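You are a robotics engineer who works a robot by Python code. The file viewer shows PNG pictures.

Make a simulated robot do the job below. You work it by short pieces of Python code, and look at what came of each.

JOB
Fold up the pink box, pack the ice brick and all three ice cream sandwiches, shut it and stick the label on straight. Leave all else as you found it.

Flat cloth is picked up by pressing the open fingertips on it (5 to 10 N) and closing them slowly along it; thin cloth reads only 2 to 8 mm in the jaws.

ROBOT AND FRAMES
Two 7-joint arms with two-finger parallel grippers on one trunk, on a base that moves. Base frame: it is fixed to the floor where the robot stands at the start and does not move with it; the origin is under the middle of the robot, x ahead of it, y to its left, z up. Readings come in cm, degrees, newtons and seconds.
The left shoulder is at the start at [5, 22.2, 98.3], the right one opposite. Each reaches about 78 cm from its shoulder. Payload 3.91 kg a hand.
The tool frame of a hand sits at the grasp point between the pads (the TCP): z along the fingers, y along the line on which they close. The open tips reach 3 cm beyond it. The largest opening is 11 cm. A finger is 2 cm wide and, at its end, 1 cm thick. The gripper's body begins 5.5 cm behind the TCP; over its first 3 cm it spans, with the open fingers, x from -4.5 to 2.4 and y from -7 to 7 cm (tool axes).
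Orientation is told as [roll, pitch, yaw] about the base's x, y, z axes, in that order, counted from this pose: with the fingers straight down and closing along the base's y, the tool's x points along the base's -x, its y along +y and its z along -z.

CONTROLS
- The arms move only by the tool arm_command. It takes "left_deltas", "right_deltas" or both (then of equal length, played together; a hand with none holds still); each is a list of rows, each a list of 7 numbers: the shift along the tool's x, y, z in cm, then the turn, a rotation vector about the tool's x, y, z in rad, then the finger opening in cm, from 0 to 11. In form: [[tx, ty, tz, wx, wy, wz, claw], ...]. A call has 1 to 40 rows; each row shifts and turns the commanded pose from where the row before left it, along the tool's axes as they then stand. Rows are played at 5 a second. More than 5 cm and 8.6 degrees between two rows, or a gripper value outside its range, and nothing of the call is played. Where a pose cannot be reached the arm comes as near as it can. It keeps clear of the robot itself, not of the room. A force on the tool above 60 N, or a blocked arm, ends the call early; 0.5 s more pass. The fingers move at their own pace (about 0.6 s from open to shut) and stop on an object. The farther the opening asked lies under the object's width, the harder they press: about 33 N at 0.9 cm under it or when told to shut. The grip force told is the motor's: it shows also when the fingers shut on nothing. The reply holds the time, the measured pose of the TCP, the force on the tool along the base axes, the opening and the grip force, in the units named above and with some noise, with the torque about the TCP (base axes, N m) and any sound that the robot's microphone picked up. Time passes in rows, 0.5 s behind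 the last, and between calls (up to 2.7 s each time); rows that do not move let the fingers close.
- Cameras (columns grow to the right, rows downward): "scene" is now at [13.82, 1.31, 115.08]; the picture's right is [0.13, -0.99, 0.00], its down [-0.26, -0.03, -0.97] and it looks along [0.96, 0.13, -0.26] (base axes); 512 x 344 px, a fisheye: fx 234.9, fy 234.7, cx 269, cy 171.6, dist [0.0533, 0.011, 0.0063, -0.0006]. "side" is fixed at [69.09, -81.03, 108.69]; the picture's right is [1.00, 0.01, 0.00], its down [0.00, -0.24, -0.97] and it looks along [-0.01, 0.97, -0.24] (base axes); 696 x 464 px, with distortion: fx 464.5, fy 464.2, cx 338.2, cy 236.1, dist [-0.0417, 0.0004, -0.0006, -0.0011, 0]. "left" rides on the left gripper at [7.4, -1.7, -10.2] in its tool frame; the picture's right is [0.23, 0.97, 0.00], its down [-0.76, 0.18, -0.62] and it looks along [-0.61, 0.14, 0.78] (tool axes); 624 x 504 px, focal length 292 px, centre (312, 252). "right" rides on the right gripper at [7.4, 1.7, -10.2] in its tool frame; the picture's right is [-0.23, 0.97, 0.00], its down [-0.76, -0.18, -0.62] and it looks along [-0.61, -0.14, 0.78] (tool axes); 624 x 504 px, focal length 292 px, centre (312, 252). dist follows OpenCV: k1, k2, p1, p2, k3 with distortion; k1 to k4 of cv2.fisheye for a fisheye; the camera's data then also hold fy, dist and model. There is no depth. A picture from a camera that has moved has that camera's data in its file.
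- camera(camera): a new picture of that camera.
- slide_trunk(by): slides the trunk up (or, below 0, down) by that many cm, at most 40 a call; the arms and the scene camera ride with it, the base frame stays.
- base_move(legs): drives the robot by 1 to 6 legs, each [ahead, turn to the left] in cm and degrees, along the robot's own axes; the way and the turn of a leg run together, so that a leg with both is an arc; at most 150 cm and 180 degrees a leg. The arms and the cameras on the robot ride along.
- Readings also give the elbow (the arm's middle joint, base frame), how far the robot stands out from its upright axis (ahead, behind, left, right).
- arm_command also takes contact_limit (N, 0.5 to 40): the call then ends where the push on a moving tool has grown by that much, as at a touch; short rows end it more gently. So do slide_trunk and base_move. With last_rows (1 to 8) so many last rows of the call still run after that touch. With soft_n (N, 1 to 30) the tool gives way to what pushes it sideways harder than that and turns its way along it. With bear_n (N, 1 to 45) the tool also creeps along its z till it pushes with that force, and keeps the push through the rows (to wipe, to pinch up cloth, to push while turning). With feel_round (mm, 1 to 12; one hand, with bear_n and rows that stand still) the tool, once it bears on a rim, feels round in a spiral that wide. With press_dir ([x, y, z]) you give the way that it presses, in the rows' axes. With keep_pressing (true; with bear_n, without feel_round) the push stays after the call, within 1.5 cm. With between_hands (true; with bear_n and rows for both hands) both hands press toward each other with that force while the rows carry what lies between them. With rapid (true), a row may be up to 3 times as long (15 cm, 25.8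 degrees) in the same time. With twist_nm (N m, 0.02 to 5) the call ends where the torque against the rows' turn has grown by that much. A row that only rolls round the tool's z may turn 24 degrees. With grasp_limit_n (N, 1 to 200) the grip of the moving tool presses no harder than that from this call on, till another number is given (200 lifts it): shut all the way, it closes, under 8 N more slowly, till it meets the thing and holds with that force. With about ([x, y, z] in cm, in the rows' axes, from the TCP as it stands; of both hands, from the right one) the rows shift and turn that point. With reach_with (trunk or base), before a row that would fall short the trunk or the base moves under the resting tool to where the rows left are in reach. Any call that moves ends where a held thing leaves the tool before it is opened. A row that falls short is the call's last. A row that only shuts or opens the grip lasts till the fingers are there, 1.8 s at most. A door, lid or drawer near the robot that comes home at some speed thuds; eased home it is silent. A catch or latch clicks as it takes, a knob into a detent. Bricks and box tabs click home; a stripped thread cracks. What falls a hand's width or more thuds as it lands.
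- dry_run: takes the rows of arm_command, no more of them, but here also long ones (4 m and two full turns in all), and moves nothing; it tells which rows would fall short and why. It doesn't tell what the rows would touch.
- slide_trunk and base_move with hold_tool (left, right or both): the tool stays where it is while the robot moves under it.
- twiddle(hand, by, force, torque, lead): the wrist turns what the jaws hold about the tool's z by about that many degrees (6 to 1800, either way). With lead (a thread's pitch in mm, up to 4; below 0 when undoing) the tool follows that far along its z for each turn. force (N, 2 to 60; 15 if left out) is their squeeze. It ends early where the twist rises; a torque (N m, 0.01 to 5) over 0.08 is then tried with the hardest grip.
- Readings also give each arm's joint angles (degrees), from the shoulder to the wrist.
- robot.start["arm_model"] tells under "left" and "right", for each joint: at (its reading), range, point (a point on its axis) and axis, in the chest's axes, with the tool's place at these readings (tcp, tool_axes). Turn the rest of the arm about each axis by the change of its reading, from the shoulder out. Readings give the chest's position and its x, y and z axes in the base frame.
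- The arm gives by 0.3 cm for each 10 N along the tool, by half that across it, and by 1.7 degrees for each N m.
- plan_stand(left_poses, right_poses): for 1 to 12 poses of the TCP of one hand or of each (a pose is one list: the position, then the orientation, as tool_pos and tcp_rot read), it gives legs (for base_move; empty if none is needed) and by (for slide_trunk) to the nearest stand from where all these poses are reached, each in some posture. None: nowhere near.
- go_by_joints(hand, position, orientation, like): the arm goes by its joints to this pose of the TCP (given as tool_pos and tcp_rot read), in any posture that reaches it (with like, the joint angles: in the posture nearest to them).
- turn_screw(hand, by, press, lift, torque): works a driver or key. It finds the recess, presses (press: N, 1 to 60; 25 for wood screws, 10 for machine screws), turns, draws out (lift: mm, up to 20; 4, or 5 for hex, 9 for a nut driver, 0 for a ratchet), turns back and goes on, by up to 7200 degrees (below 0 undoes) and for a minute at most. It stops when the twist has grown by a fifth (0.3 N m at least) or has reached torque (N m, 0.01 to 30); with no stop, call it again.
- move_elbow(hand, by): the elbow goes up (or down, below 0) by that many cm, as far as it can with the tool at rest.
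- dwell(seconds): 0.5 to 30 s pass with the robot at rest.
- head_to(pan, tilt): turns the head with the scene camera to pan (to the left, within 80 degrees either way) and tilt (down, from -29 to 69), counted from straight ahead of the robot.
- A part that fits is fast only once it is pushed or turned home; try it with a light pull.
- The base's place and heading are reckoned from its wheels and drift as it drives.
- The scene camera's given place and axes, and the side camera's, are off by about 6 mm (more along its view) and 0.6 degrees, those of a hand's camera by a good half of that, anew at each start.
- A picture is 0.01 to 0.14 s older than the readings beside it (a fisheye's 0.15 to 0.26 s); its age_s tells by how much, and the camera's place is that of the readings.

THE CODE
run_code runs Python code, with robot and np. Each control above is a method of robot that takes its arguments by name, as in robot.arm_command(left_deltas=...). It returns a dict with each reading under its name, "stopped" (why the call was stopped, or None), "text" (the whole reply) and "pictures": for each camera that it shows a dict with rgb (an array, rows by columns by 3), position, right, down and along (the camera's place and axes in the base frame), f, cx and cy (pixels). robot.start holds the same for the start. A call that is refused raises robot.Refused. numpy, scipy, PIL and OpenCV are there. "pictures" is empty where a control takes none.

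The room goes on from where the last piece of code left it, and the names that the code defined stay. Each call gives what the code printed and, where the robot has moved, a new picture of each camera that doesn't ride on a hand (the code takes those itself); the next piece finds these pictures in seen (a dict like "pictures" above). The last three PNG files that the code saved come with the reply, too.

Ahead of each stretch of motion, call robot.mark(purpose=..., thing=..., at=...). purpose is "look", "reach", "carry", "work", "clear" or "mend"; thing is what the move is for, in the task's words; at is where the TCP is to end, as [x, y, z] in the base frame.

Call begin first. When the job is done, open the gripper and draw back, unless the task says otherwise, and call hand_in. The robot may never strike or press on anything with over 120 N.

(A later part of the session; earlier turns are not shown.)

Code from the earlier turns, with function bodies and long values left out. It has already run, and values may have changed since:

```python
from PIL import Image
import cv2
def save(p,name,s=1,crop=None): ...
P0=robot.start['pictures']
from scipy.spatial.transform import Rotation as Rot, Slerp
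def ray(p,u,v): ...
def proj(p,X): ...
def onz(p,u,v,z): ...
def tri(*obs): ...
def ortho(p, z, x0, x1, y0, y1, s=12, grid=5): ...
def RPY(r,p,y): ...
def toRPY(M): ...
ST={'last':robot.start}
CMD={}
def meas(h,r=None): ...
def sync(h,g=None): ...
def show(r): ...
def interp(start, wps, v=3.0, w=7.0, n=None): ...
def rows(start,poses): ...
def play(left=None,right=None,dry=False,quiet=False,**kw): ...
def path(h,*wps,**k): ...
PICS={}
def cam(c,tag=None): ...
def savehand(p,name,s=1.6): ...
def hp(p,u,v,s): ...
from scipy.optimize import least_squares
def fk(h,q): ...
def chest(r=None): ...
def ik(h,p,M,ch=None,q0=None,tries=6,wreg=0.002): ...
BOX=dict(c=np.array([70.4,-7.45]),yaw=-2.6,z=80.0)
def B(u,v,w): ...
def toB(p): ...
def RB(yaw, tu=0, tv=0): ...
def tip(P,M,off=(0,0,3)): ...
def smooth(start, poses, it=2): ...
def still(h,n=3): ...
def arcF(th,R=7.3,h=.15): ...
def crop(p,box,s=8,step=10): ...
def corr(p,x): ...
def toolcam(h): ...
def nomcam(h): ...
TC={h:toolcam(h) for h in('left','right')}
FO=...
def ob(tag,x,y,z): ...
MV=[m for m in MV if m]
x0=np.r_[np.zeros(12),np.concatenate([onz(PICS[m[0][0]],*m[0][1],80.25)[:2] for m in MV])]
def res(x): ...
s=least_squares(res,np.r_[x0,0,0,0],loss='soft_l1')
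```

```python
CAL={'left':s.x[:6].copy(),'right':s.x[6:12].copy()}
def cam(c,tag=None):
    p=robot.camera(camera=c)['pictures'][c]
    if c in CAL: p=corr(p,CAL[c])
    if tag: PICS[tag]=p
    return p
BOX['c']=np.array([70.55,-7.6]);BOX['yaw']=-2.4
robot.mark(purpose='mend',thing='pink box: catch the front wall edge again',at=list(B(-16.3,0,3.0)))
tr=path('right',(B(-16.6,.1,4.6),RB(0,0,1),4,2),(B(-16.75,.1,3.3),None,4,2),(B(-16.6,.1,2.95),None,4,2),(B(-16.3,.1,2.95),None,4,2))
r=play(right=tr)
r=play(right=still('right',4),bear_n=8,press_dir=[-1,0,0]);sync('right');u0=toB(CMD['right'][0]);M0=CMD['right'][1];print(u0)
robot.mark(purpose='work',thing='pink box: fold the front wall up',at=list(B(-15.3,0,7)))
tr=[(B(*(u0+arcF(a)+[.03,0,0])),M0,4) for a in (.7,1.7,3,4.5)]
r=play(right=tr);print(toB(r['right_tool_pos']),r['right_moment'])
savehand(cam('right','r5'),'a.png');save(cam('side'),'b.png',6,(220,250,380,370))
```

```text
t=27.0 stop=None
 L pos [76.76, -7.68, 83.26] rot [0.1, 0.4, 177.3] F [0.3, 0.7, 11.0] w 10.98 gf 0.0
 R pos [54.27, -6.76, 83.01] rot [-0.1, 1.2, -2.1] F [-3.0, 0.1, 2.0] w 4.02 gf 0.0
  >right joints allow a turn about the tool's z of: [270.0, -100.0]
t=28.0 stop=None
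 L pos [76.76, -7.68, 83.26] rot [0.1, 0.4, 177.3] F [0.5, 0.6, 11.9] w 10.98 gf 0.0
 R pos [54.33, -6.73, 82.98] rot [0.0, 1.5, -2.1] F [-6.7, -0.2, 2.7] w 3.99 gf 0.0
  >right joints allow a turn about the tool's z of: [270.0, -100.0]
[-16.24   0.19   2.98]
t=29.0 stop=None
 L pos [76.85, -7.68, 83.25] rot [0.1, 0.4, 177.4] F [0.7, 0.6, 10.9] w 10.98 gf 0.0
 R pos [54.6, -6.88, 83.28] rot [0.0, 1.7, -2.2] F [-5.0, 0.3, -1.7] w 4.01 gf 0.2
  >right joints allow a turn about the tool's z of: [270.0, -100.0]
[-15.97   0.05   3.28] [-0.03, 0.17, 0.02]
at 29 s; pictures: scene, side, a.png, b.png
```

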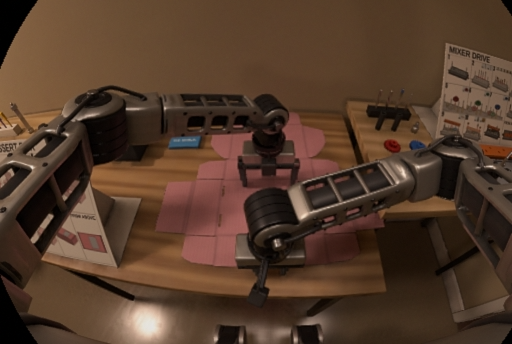

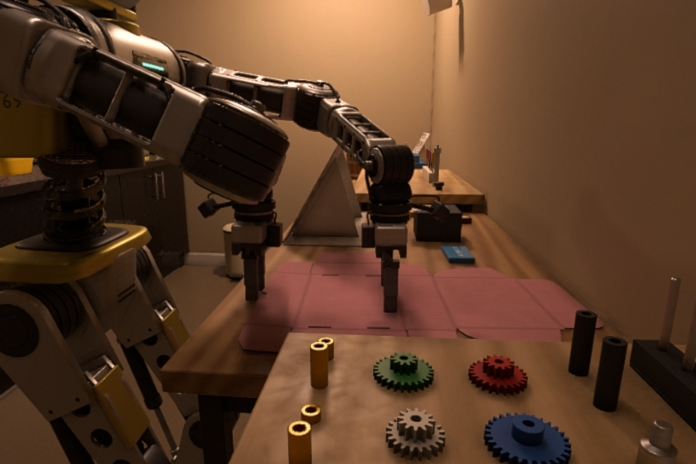

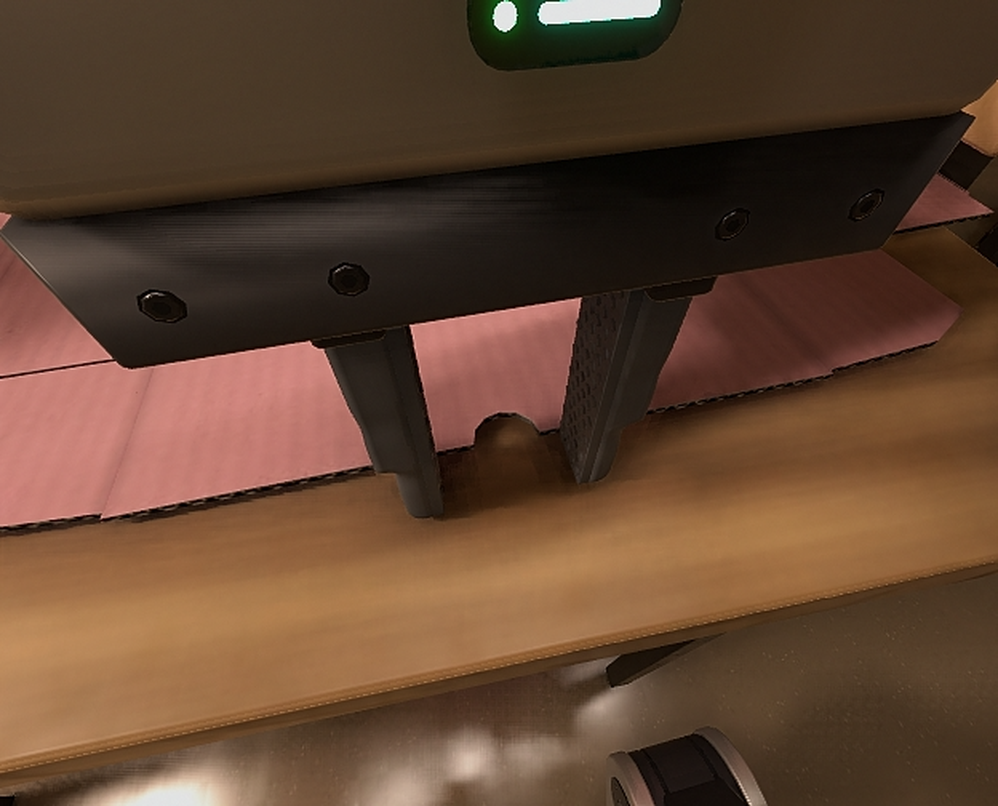

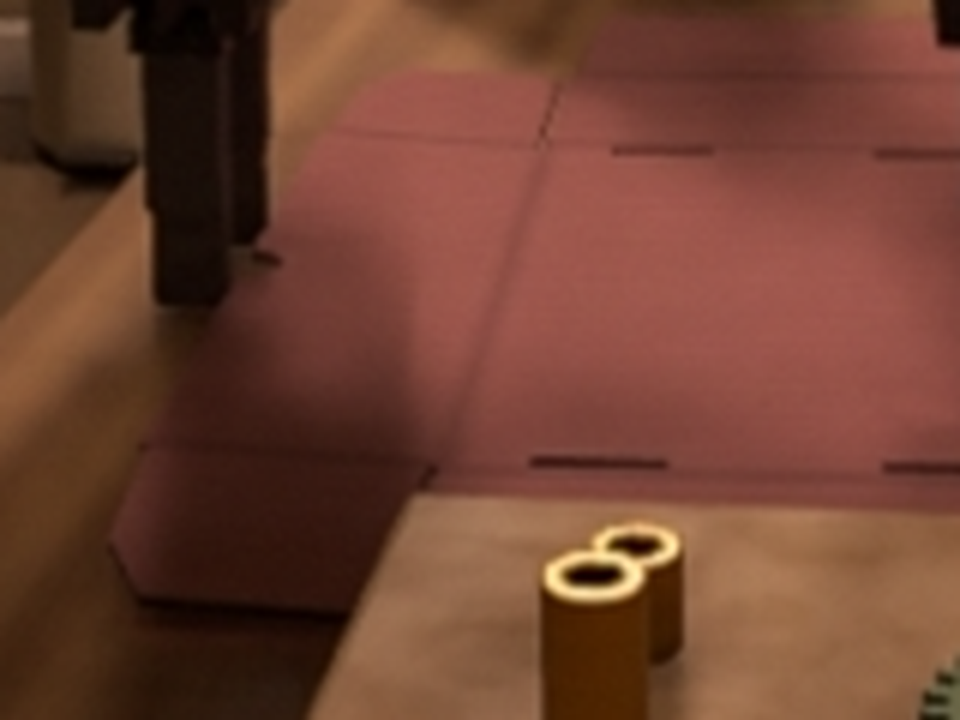

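```python
tr=[(B(*(u0+arcF(a)+[e,0,0])),M0,4) for a,e in ((6,.08),(8,.12),(10.5,.15),(13,.17),(16,.18),(16,.18),(16,.18))]
r=play(right=tr);print(toB(r['right_tool_pos']),u0+arcF(16),r['right_moment'])
savehand(cam('right','r6'),'a.png');save(cam('side'),'b.png',6,(220,250,380,370))
```

```text
t=30.5 stop=None
 L pos [76.87, -7.69, 83.25] rot [0.1, 0.4, 177.5] F [0.7, 2.1, 11.9] w 10.98 gf 0.1
 R pos [55.03, -6.81, 85.07] rot [0.0, 1.1, -2.2] F [-0.1, -0.7, -0.1] w 4.01 gf 0.1
  >right joints allow a turn about the tool's z of: [270.0, -100.0]
[-15.54   0.14   5.07] [-16.     0.19   5.  ] [0.01, 0.01, -0.02]
at 31 s; pictures: scene, side, a.png, b.png
```

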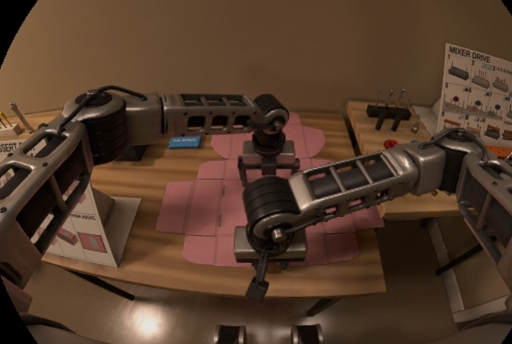

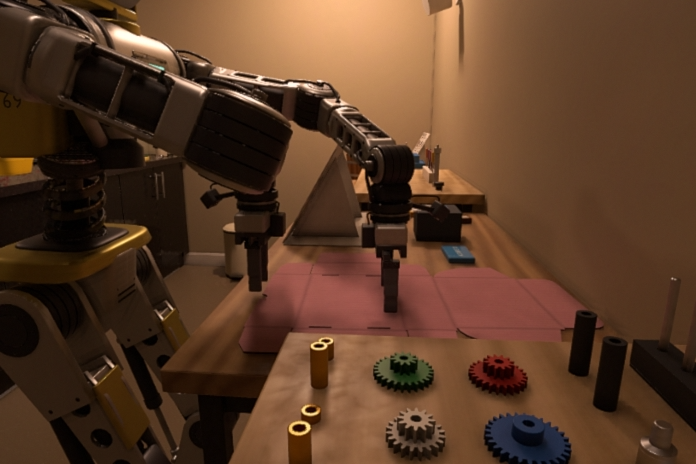

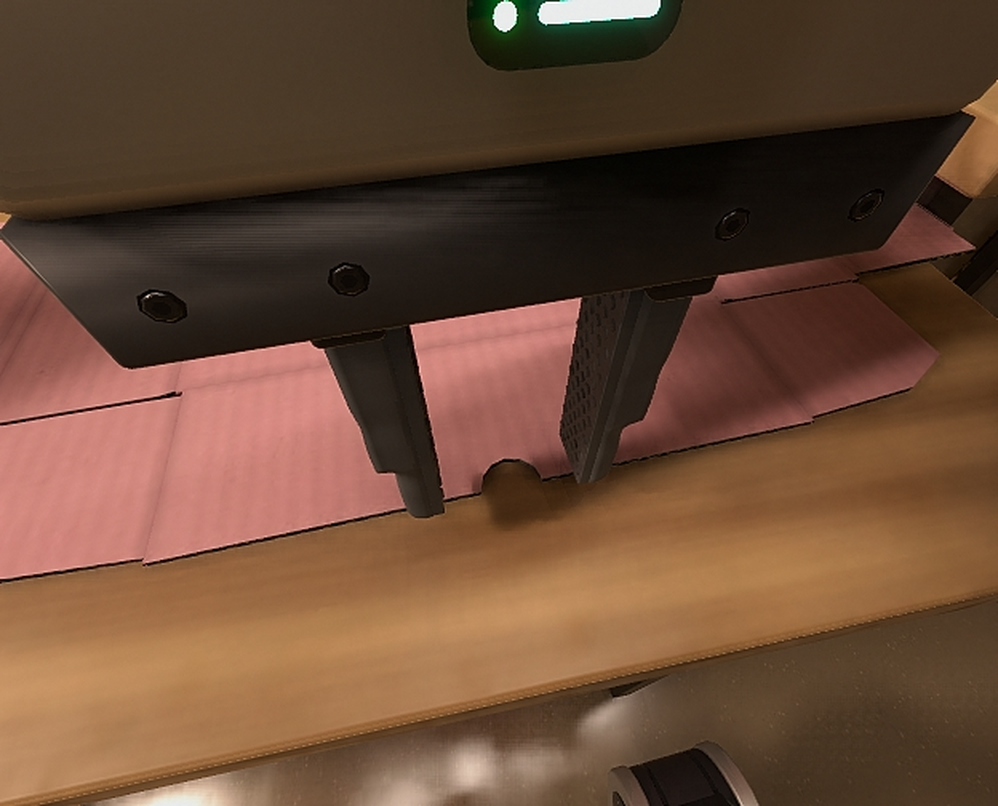

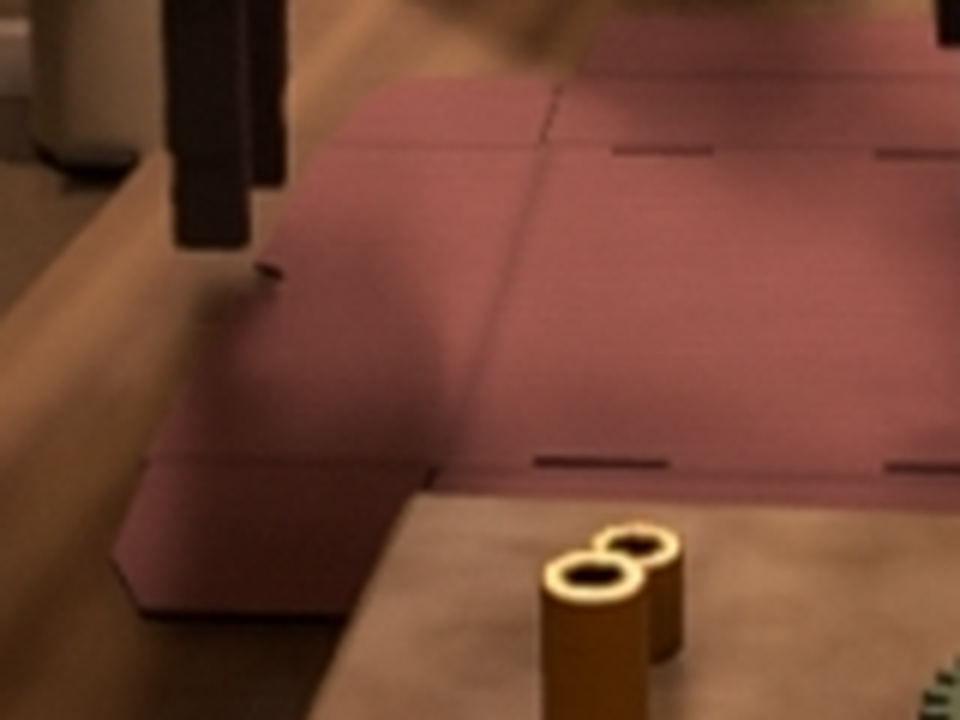

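```python
p6=PICS['r6'];save(ortho(p6,80,46,60,-24,8,s=40,grid=1),'a.png')
for y,pt in((-6,-15),(-12,-15),(-12,-22)):
    M=RB(-180,0,pt)
    tr=path('right',([50,y-3,87],RB(-90,0,-5),4),(tip([46.8,y,78],M),M,4),w=20)
    print(y,pt);play(right=tr,dry=True)
```

```text
-6 -15
right hand would fall short: row 10 (row 10: the arm would meet the robot's body; short by 0.7 cm and 9.0 degrees; the last pose is in reach with the trunk moved by -5.0 cm; with reach_with the robot looks for a place from which the rows are in reach)
-12 -15
right hand would fall short: row 10 (row 10: the arm would meet the robot's body; short by 0.4 cm and 5.0 degrees; the last pose is in reach with the trunk moved by -5.0 cm; with reach_with the robot looks for a place from which the rows are in reach)
-12 -22
right hand would fall short: row 9, 10 (row 9: the arm would meet the robot's body; short by 0.9 cm and 10.0 degrees; no clear posture reaches the last pose from here; it does with the base -10.0 cm ahead and 0.0 to the left; it does with the tool turned by [-9.0, 11.0, -4.0] degrees about the base axes; with reach_with the robot looks for a place from which the rows are in reach)
at 31 s; pictures: scene, side, a.png
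```

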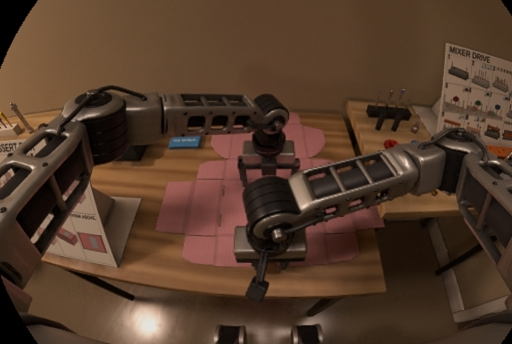

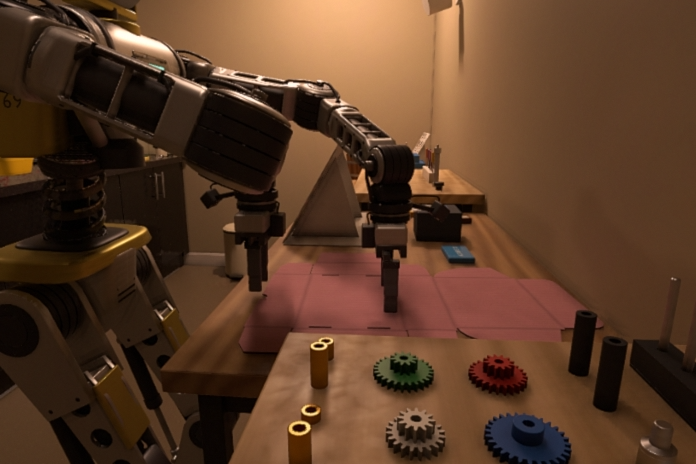

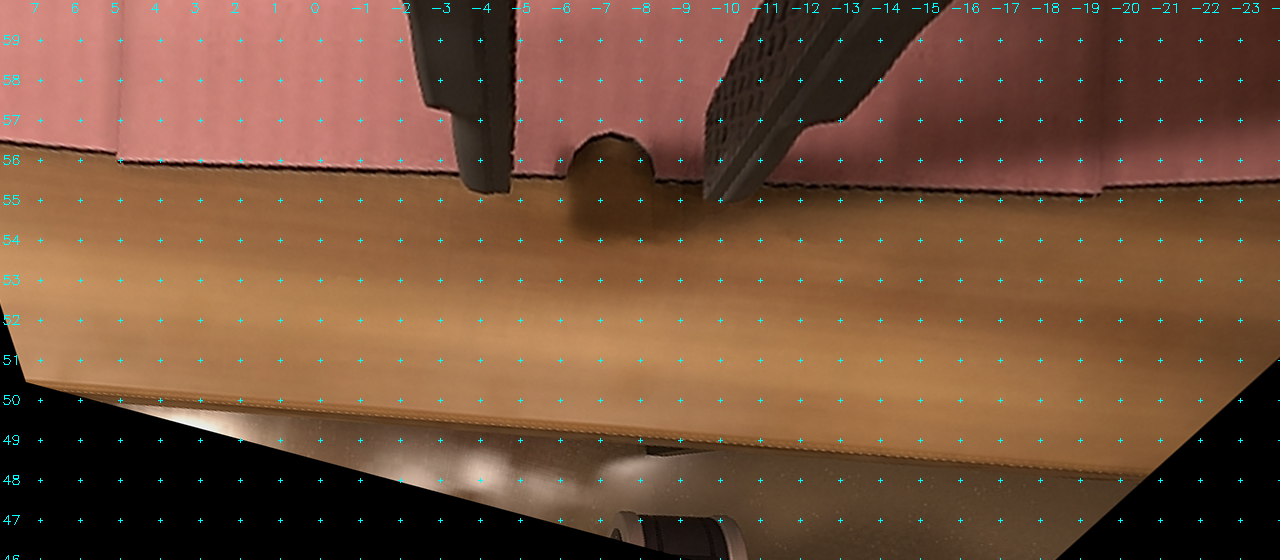

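```python
p5=PICS['r5']
save(np.vstack([ortho(p5,80.25,53.5,58.5,-21,7,s=52,grid=1),ortho(p5,80.55,53.5,58.5,-21,7,s=52,grid=1),ortho(p6,80.25,53.5,58.5,-21,7,s=52,grid=1)]),'a.png')
save(np.ascontiguousarray(crop(p5,(250,205,370,260),12,step=1000)[::-1,::-1]),'b.png')
```

```text
at 31 s; pictures: a.png, b.png
```

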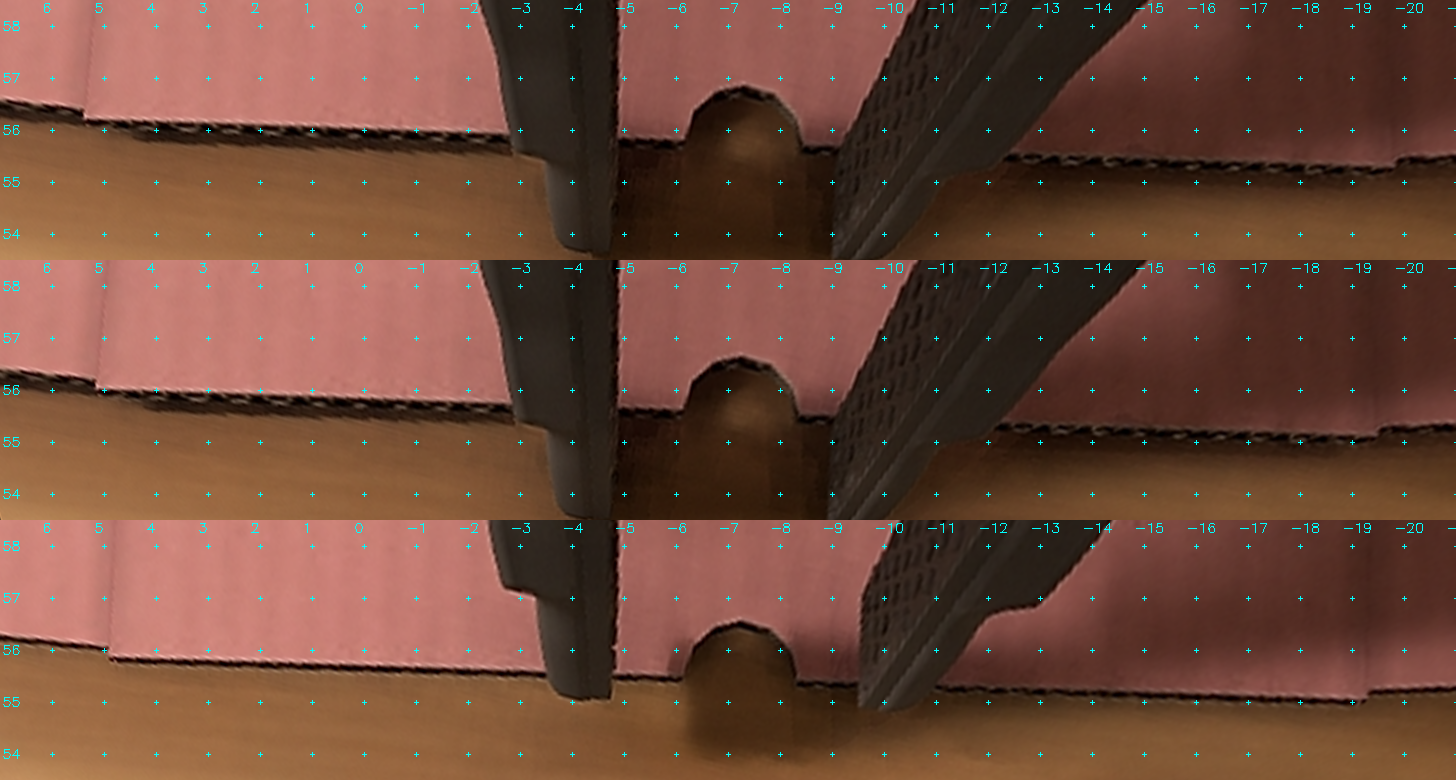

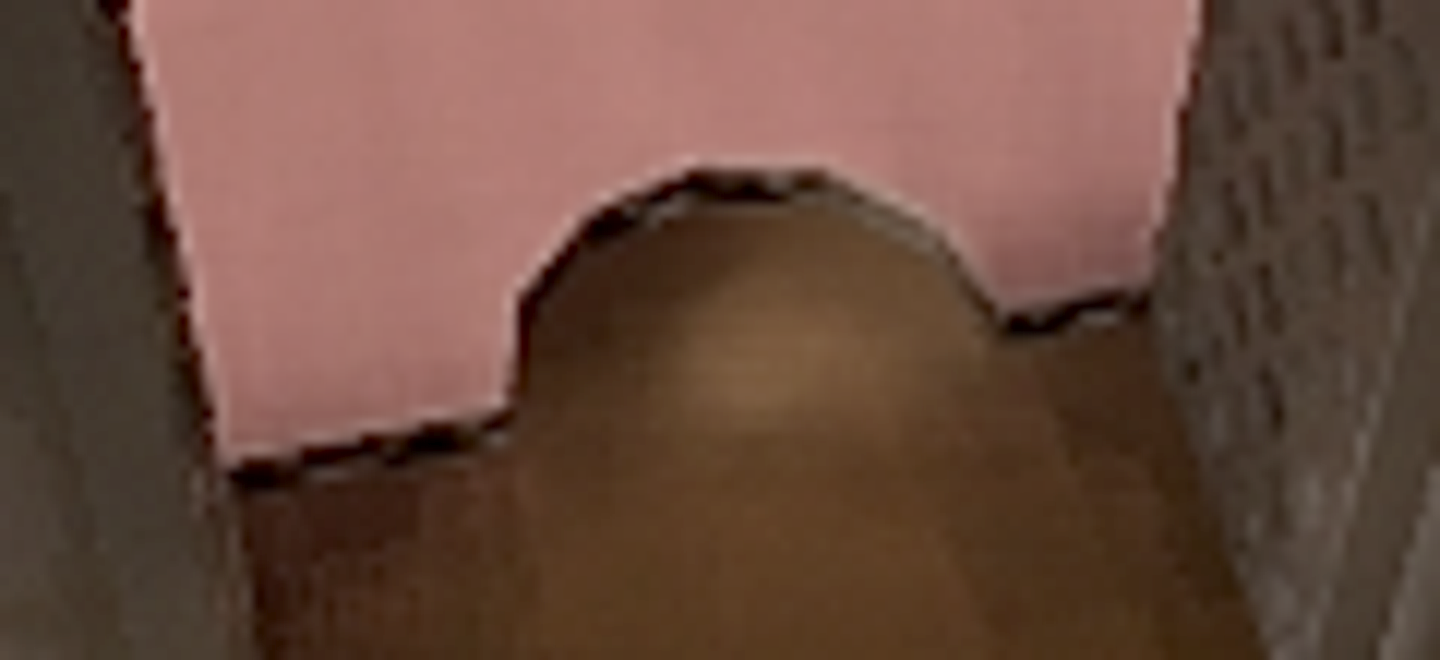

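```python
robot.mark(purpose='carry',thing='pink box: draw its front wall over the table edge',at=[67.9,-4.2,83.3])
r=robot.base_move(legs=[[-9,3.5]]);ST['last']=r;show(r);print(r['robot x, y, heading'],r['chest position'])
sync('left');sync('right')
pl=cam('left','l7');pr=cam('right','r7')
save(ortho(pl,80.25,62,76,-22,12,s=40,grid=1),'a.png');save(ortho(pr,80.25,43,58,-22,12,s=40,grid=1),'b.png');save(ortho(cam('scene'),80.1,42,106,-40,40,s=15),'c.png')
```

```text
t=32.7 stop=stopped in leg 1: the force on the tool passed its limit at 72 N (the readings are from after the stop); the commanded pose is now the measured one
 L pos [70.96, -5.66, 83.2] rot [-0.1, 0.5, -179.9] F [-0.2, -0.2, 0.9] w 10.99 gf 0.1
 R pos [49.2, -5.53, 85.0] rot [0.0, 1.3, 0.3] F [-0.7, -0.5, -0.4] w 4.01 gf 0.0
  >stops so far: 1, the hardest at 72 N
  >stopped in leg 1: the force on the tool passed its limit at 72 N (the readings are from after the stop); the commanded pose is now the measured one
[22.43, -5.12, -0.2] [22.53, -4.9, 117.38]
at 33 s; hardest force stop 72 N; pictures: scene, side, a.png, b.png, c.png
```

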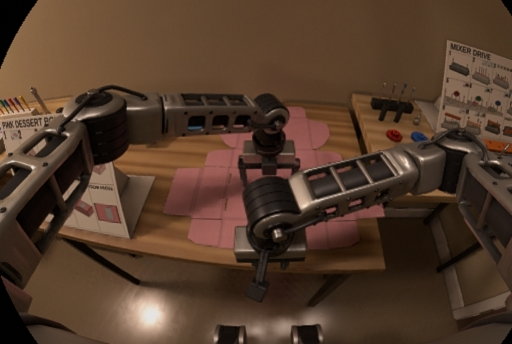

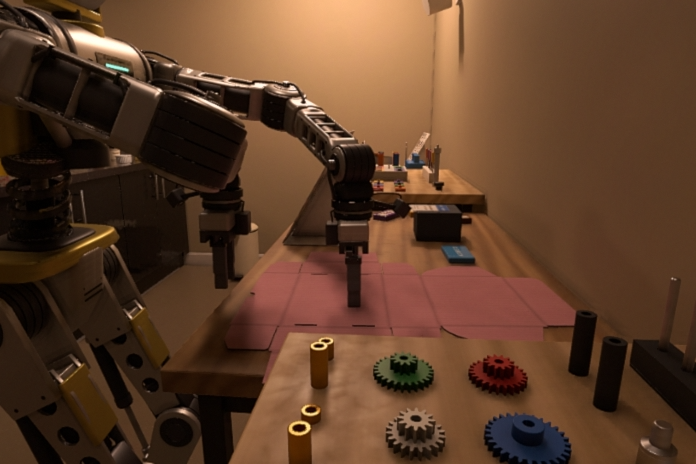

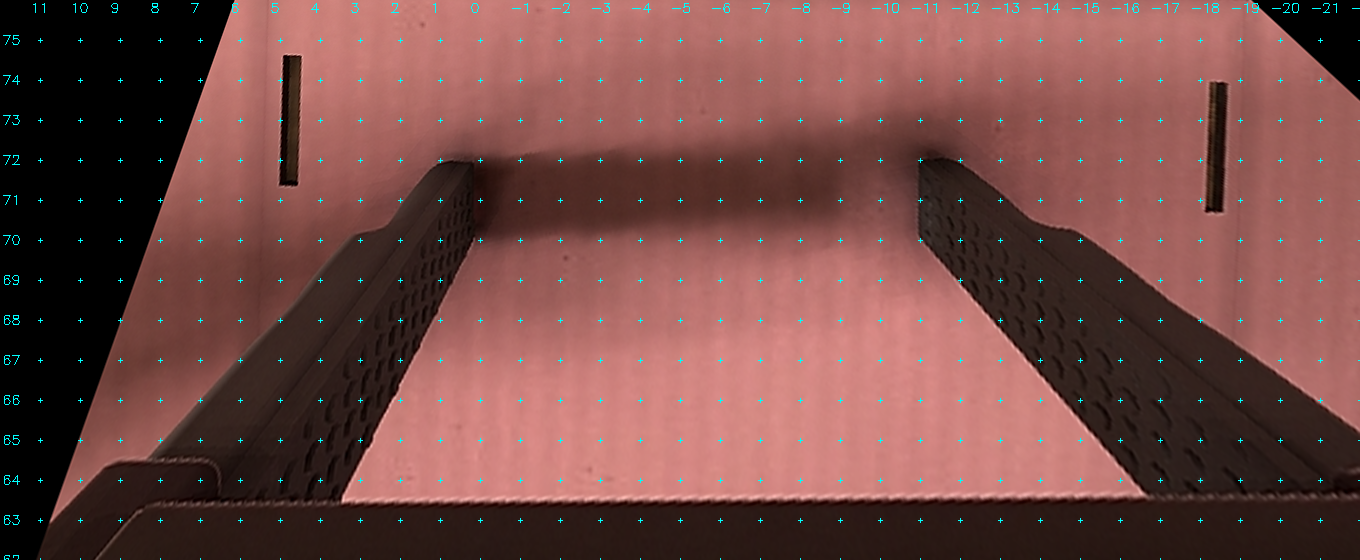

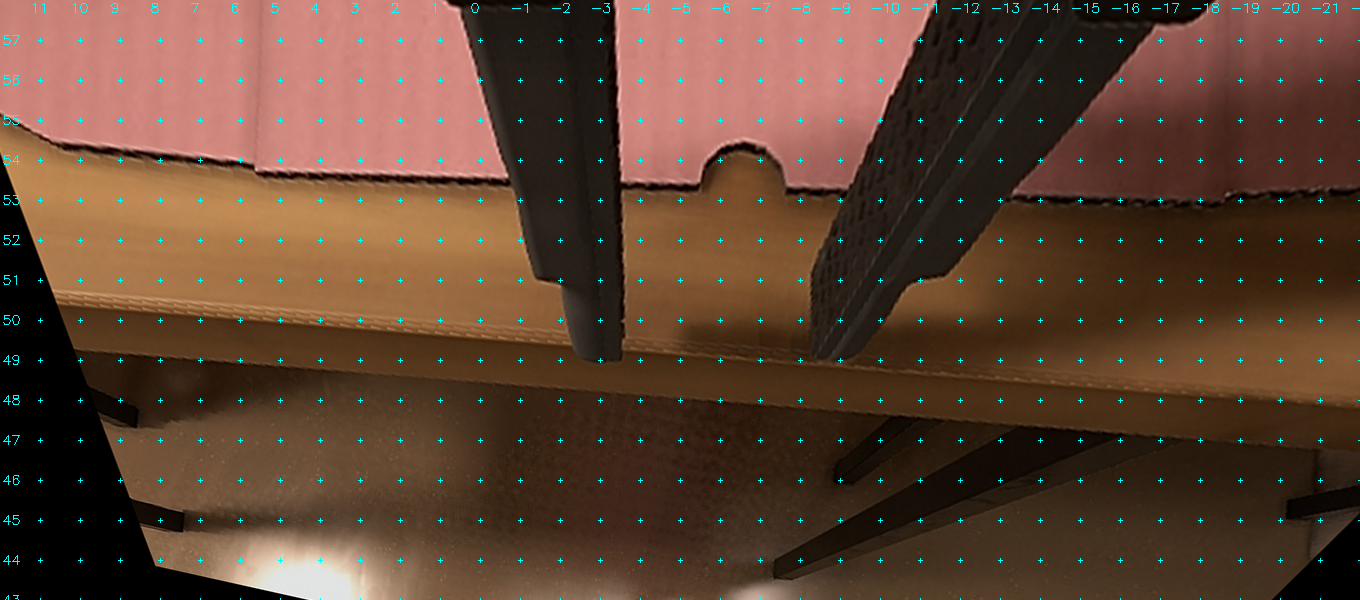

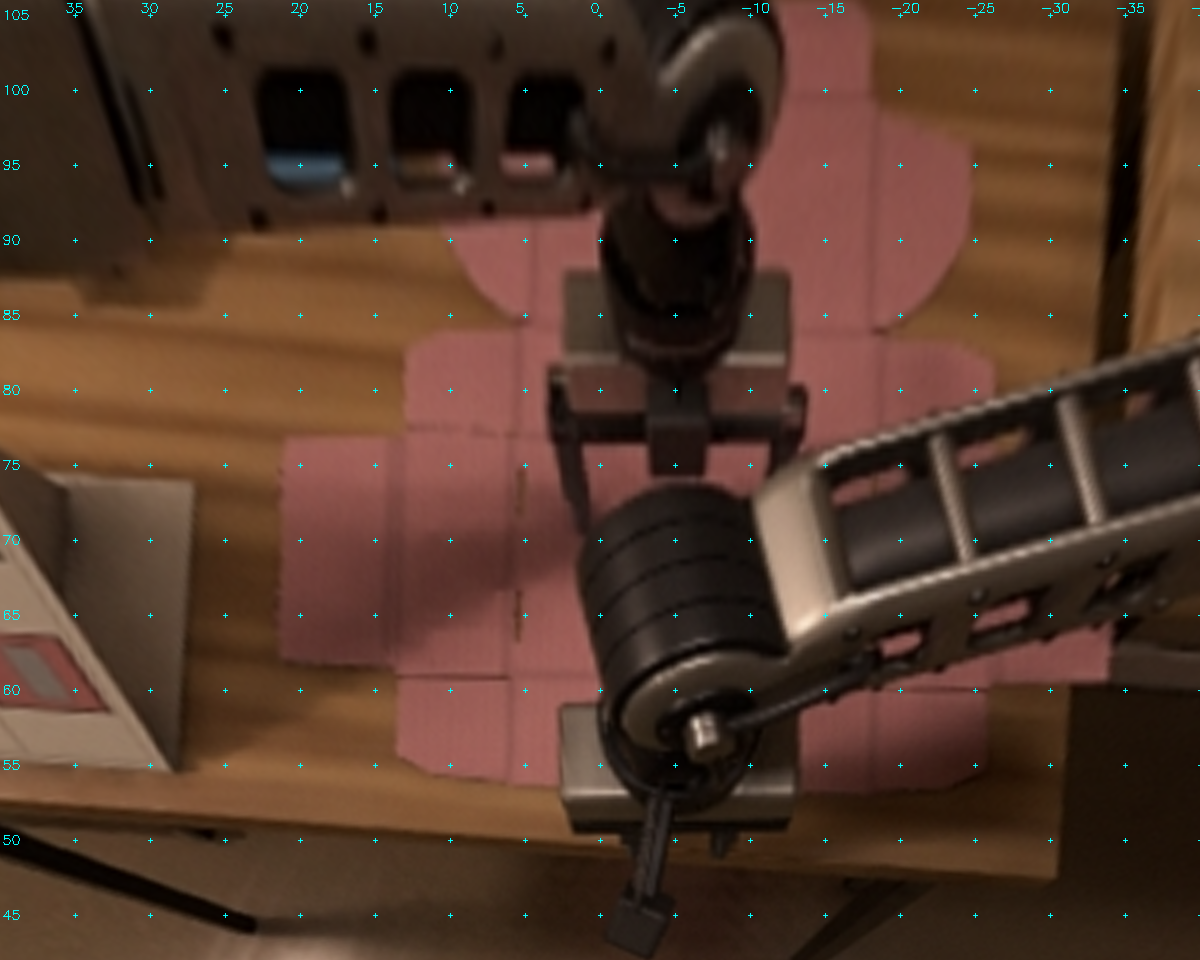

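```python
BOX['c']=np.array([68.45,-6.8]);BOX['yaw']=-1.7
for pt in(-18,-24,-30):
    M=RB(0,0,pt)
    tr=path('right',(tip([46.5,-4.6,81.5],RB(0,0,pt/2),(-1,0,3)),RB(0,0,pt/2),4),(tip([47.3,-4.6,78.2],M,(-1,0,3)),M,4),v=1.5,w=6)
    print(pt);r=robot.dry_run(right_deltas=rows(CMD['right'],tr));print(r['text'])
```

```text
-18
right hand would fall short: row 5, 6 (row 5: the arm would meet the robot's body; short by 0.6 cm and 1.0 degrees; the last pose is in reach with the trunk moved by -15.0 cm; with reach_with the robot looks for a place from which the rows are in reach)
-24
right hand would fall short: row 4, 5, 6 (row 4: the arm would meet the robot's body; short by 1.2 cm and 4.0 degrees; the last pose is in reach with the trunk moved by -15.0 cm; with reach_with the robot looks for a place from which the rows are in reach)
-30
right hand would fall short: row 4, 5, 6, 7 (row 4: the arm would meet the robot's body; short by 0.5 cm and 2.0 degrees; no clear posture reaches the last pose from here; it does with the base -10.0 cm ahead and 0.0 to the left; it does with the tool turned by [-18.0, 22.0, -11.0] degrees about the base axes; with reach_with the robot looks for a place from which the rows are in reach)
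at 33 s; pictures: scene, side
```

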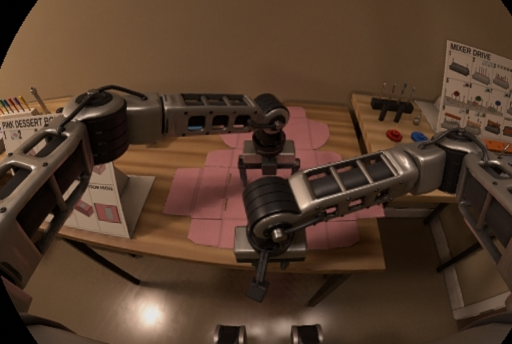

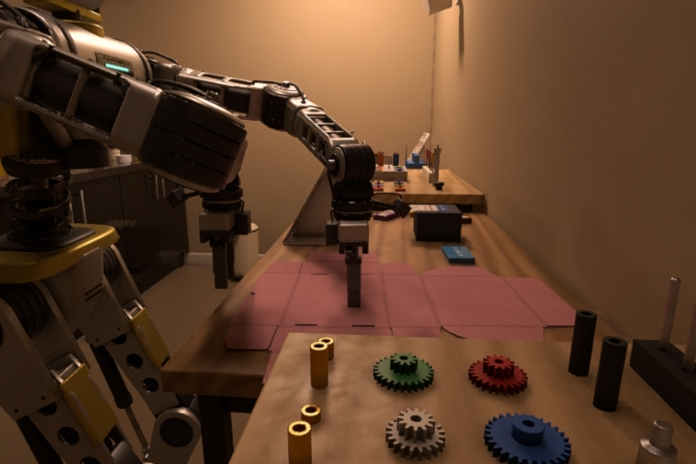

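```python
for yw,pt in((-180,-18),(-180,-23),(-180,-28)):
    M=RB(yw,0,pt)
    tr=path('right',([47,-5,85.5],RB(-90,0,-3),4),(tip([46.5,-4.6,81.5],RB(yw,0,pt/2),(1,0,3)),RB(yw,0,pt/2),4),(tip([47.3,-4.6,78.2],M,(1,0,3)),M,4),v=1.5,w=8)
    print(pt,len(tr));r=robot.dry_run(right_deltas=rows(CMD['right'],tr));print(r['text'])
```

```text
-18 27
every row is in reach
-23 27
every row is in reach
-28 27
every row is in reach
at 33 s; pictures: scene, side
```

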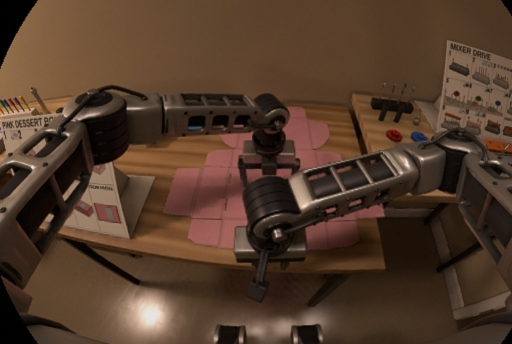

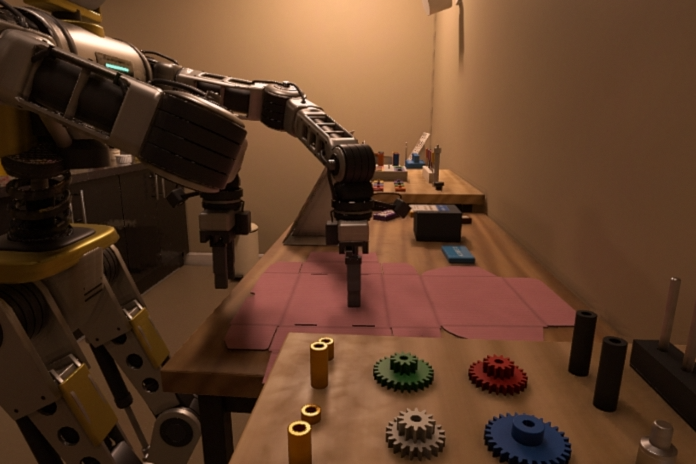

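```python
robot.mark(purpose='carry',thing='pink box: draw its front wall over the table edge',at=[64.7,-3.3,83.2])
M=RB(-180,0,-26)
tr=path('right',([46.5,-5,85.3],RB(-90,0,-5),4,11),(tip([46.3,-4.6,80.5],RB(-150,0,-18),(1,0,3)),RB(-150,0,-18),4,8),(tip([47.2,-4.6,78.2],M,(1,0,3)),M,4,5))
p0=CMD['left'][0]
tl=path('left',(p0+[0,0,-.3],None,None,4),(None,None,None,8),(p0+[-.3,.1,-.3],None,None,2),(p0+[-6.0,2.3,-.3],None,None,10),(p0+[-6.3,2.4,-.3],None,None,2))
r=play(left=tl,right=tr)
pl=cam('left','l8');pr=cam('right','r8')
save(ortho(pl,80.25,56,72,-20,14,s=40,grid=1),'a.png');save(pr,'b.png',1.6);save(ortho(cam('scene'),80.1,42,106,-40,40,s=15),'c.png')
```

```text
t=38.2 stop=None
 L pos [64.66, -3.3, 83.16] rot [0.0, 0.7, -179.9] F [3.6, -1.2, 7.3] w 10.98 gf 0.1
 R pos [44.92, -4.58, 80.51] rot [-0.2, 26.1, 178.4] F [-1.4, 0.7, 0.2] w 4.01 gf 0.1
  >left joints allow a turn about the tool's z of: [250.0, -130.0]
  >right joints allow a turn about the tool's z of: [60.0, -150.0]
  >stops so far: 1, the hardest at 72 N
at 38 s; pictures: scene, side, a.png, b.png, c.png
```

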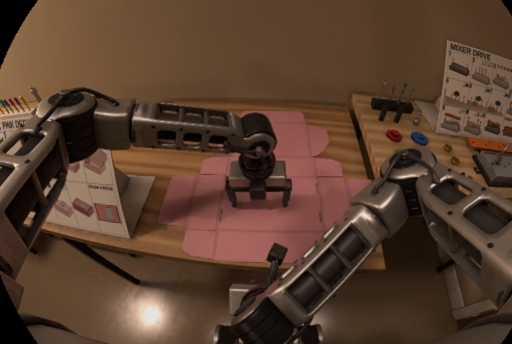

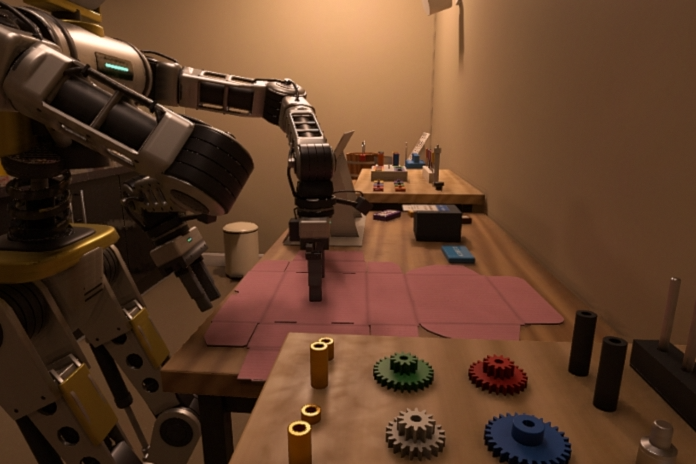

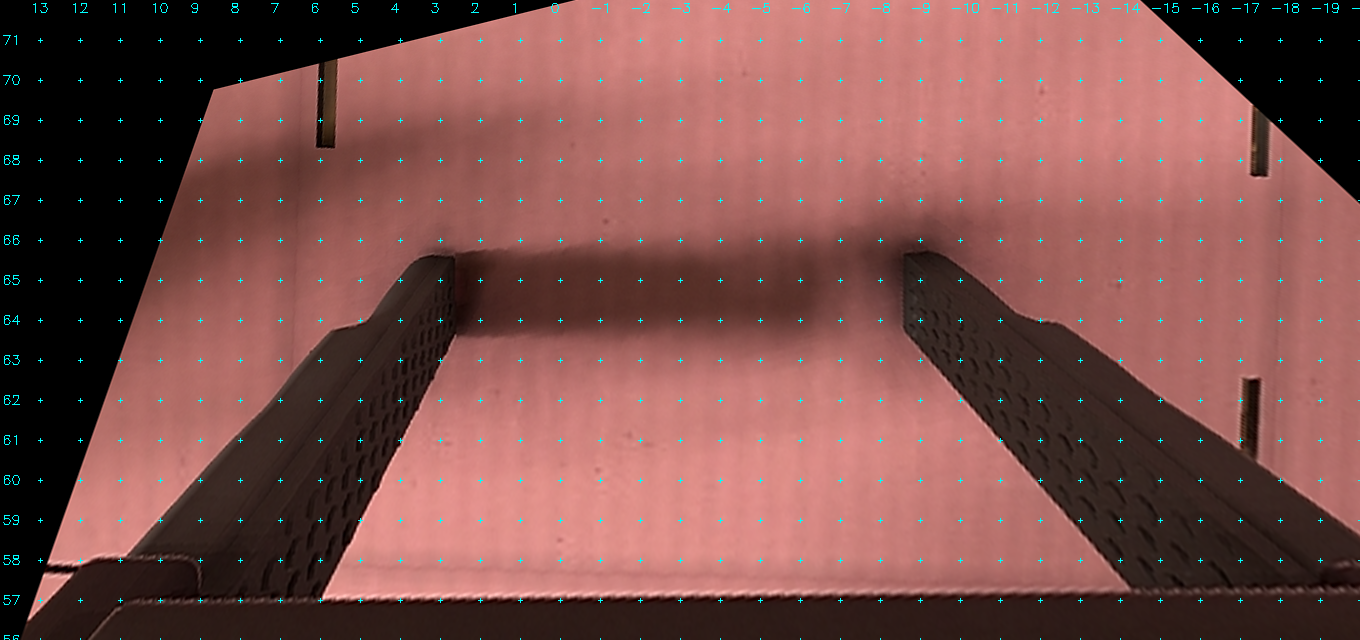

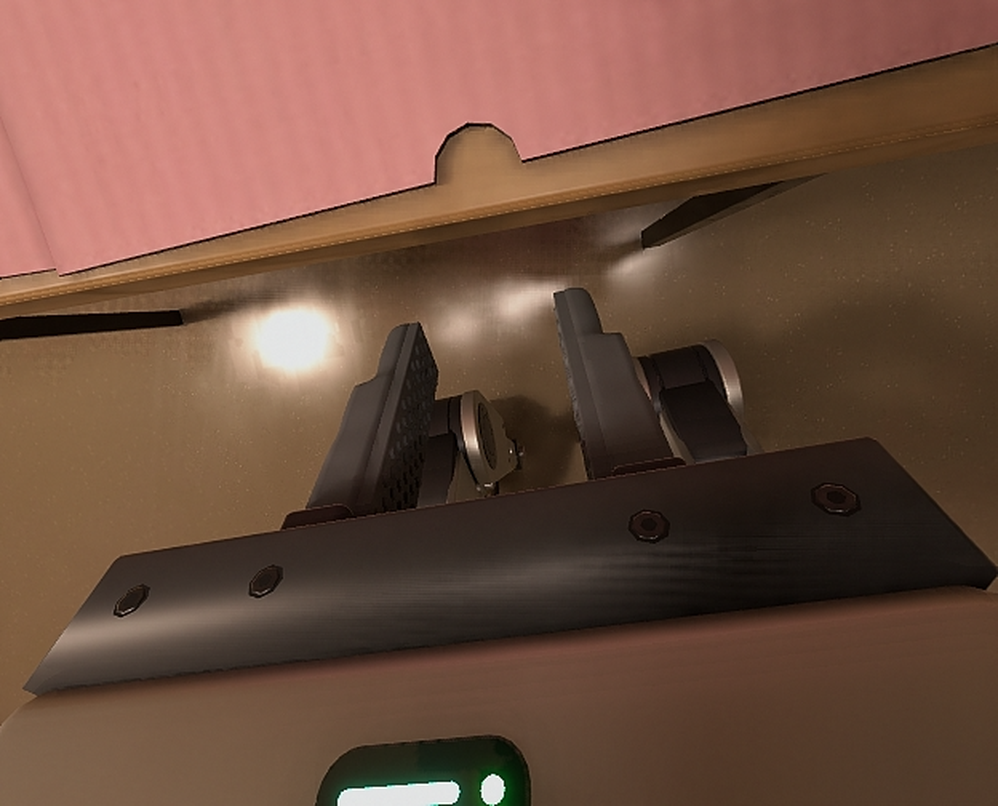

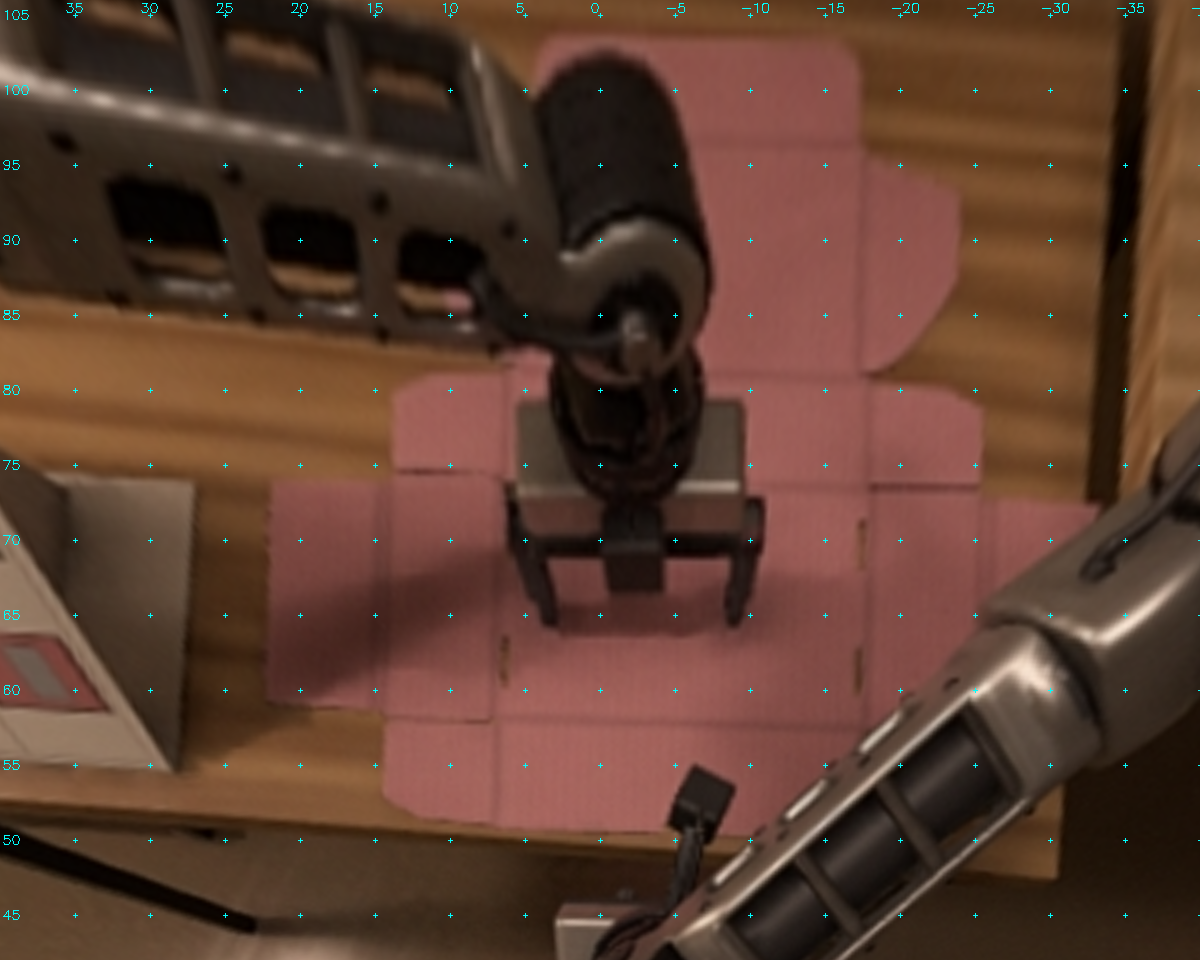

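```python
BOX['c']=np.array([65.45,-5.7]);BOX['yaw']=-1.7
robot.mark(purpose='carry',thing='pink box: draw its front wall over the table edge',at=[65.8,-4.2,83.2])
q=B(6.5,-1,2.85)
tl=path('left',(B(0,1.8,3.9),None,None,1),(B(6,-.8,3.9),RB(180),None,3),(q,None,None,3),(q+[-.3,.15,0],None,None,1),(q+[-5.9,2.7,0],None,None,9),(q+[-6.2,2.85,0],None,None,1))
r=play(left=tl)
pl=cam('left','l9');pr=cam('right','r9')
save(ortho(pl,80.25,54,72,-20,14,s=40,grid=1),'a.png');save(ortho(pr,80.25,42,54,-16,10,s=40,grid=1),'b.png')
```

```text
t=42.1 stop=None
 L pos [65.91, -4.2, 83.34] rot [0.0, 0.4, 178.2] F [3.8, -0.9, 8.4] w 10.98 gf 0.1
 R pos [44.92, -4.58, 80.51] rot [-0.2, 26.1, 178.5] F [-0.8, 0.4, -0.7] w 4.01 gf 0.0
  >left joints allow a turn about the tool's z of: [240.0, -100.0]
  >stops so far: 1, the hardest at 72 N
at 42 s; pictures: scene, side, a.png, b.png
```

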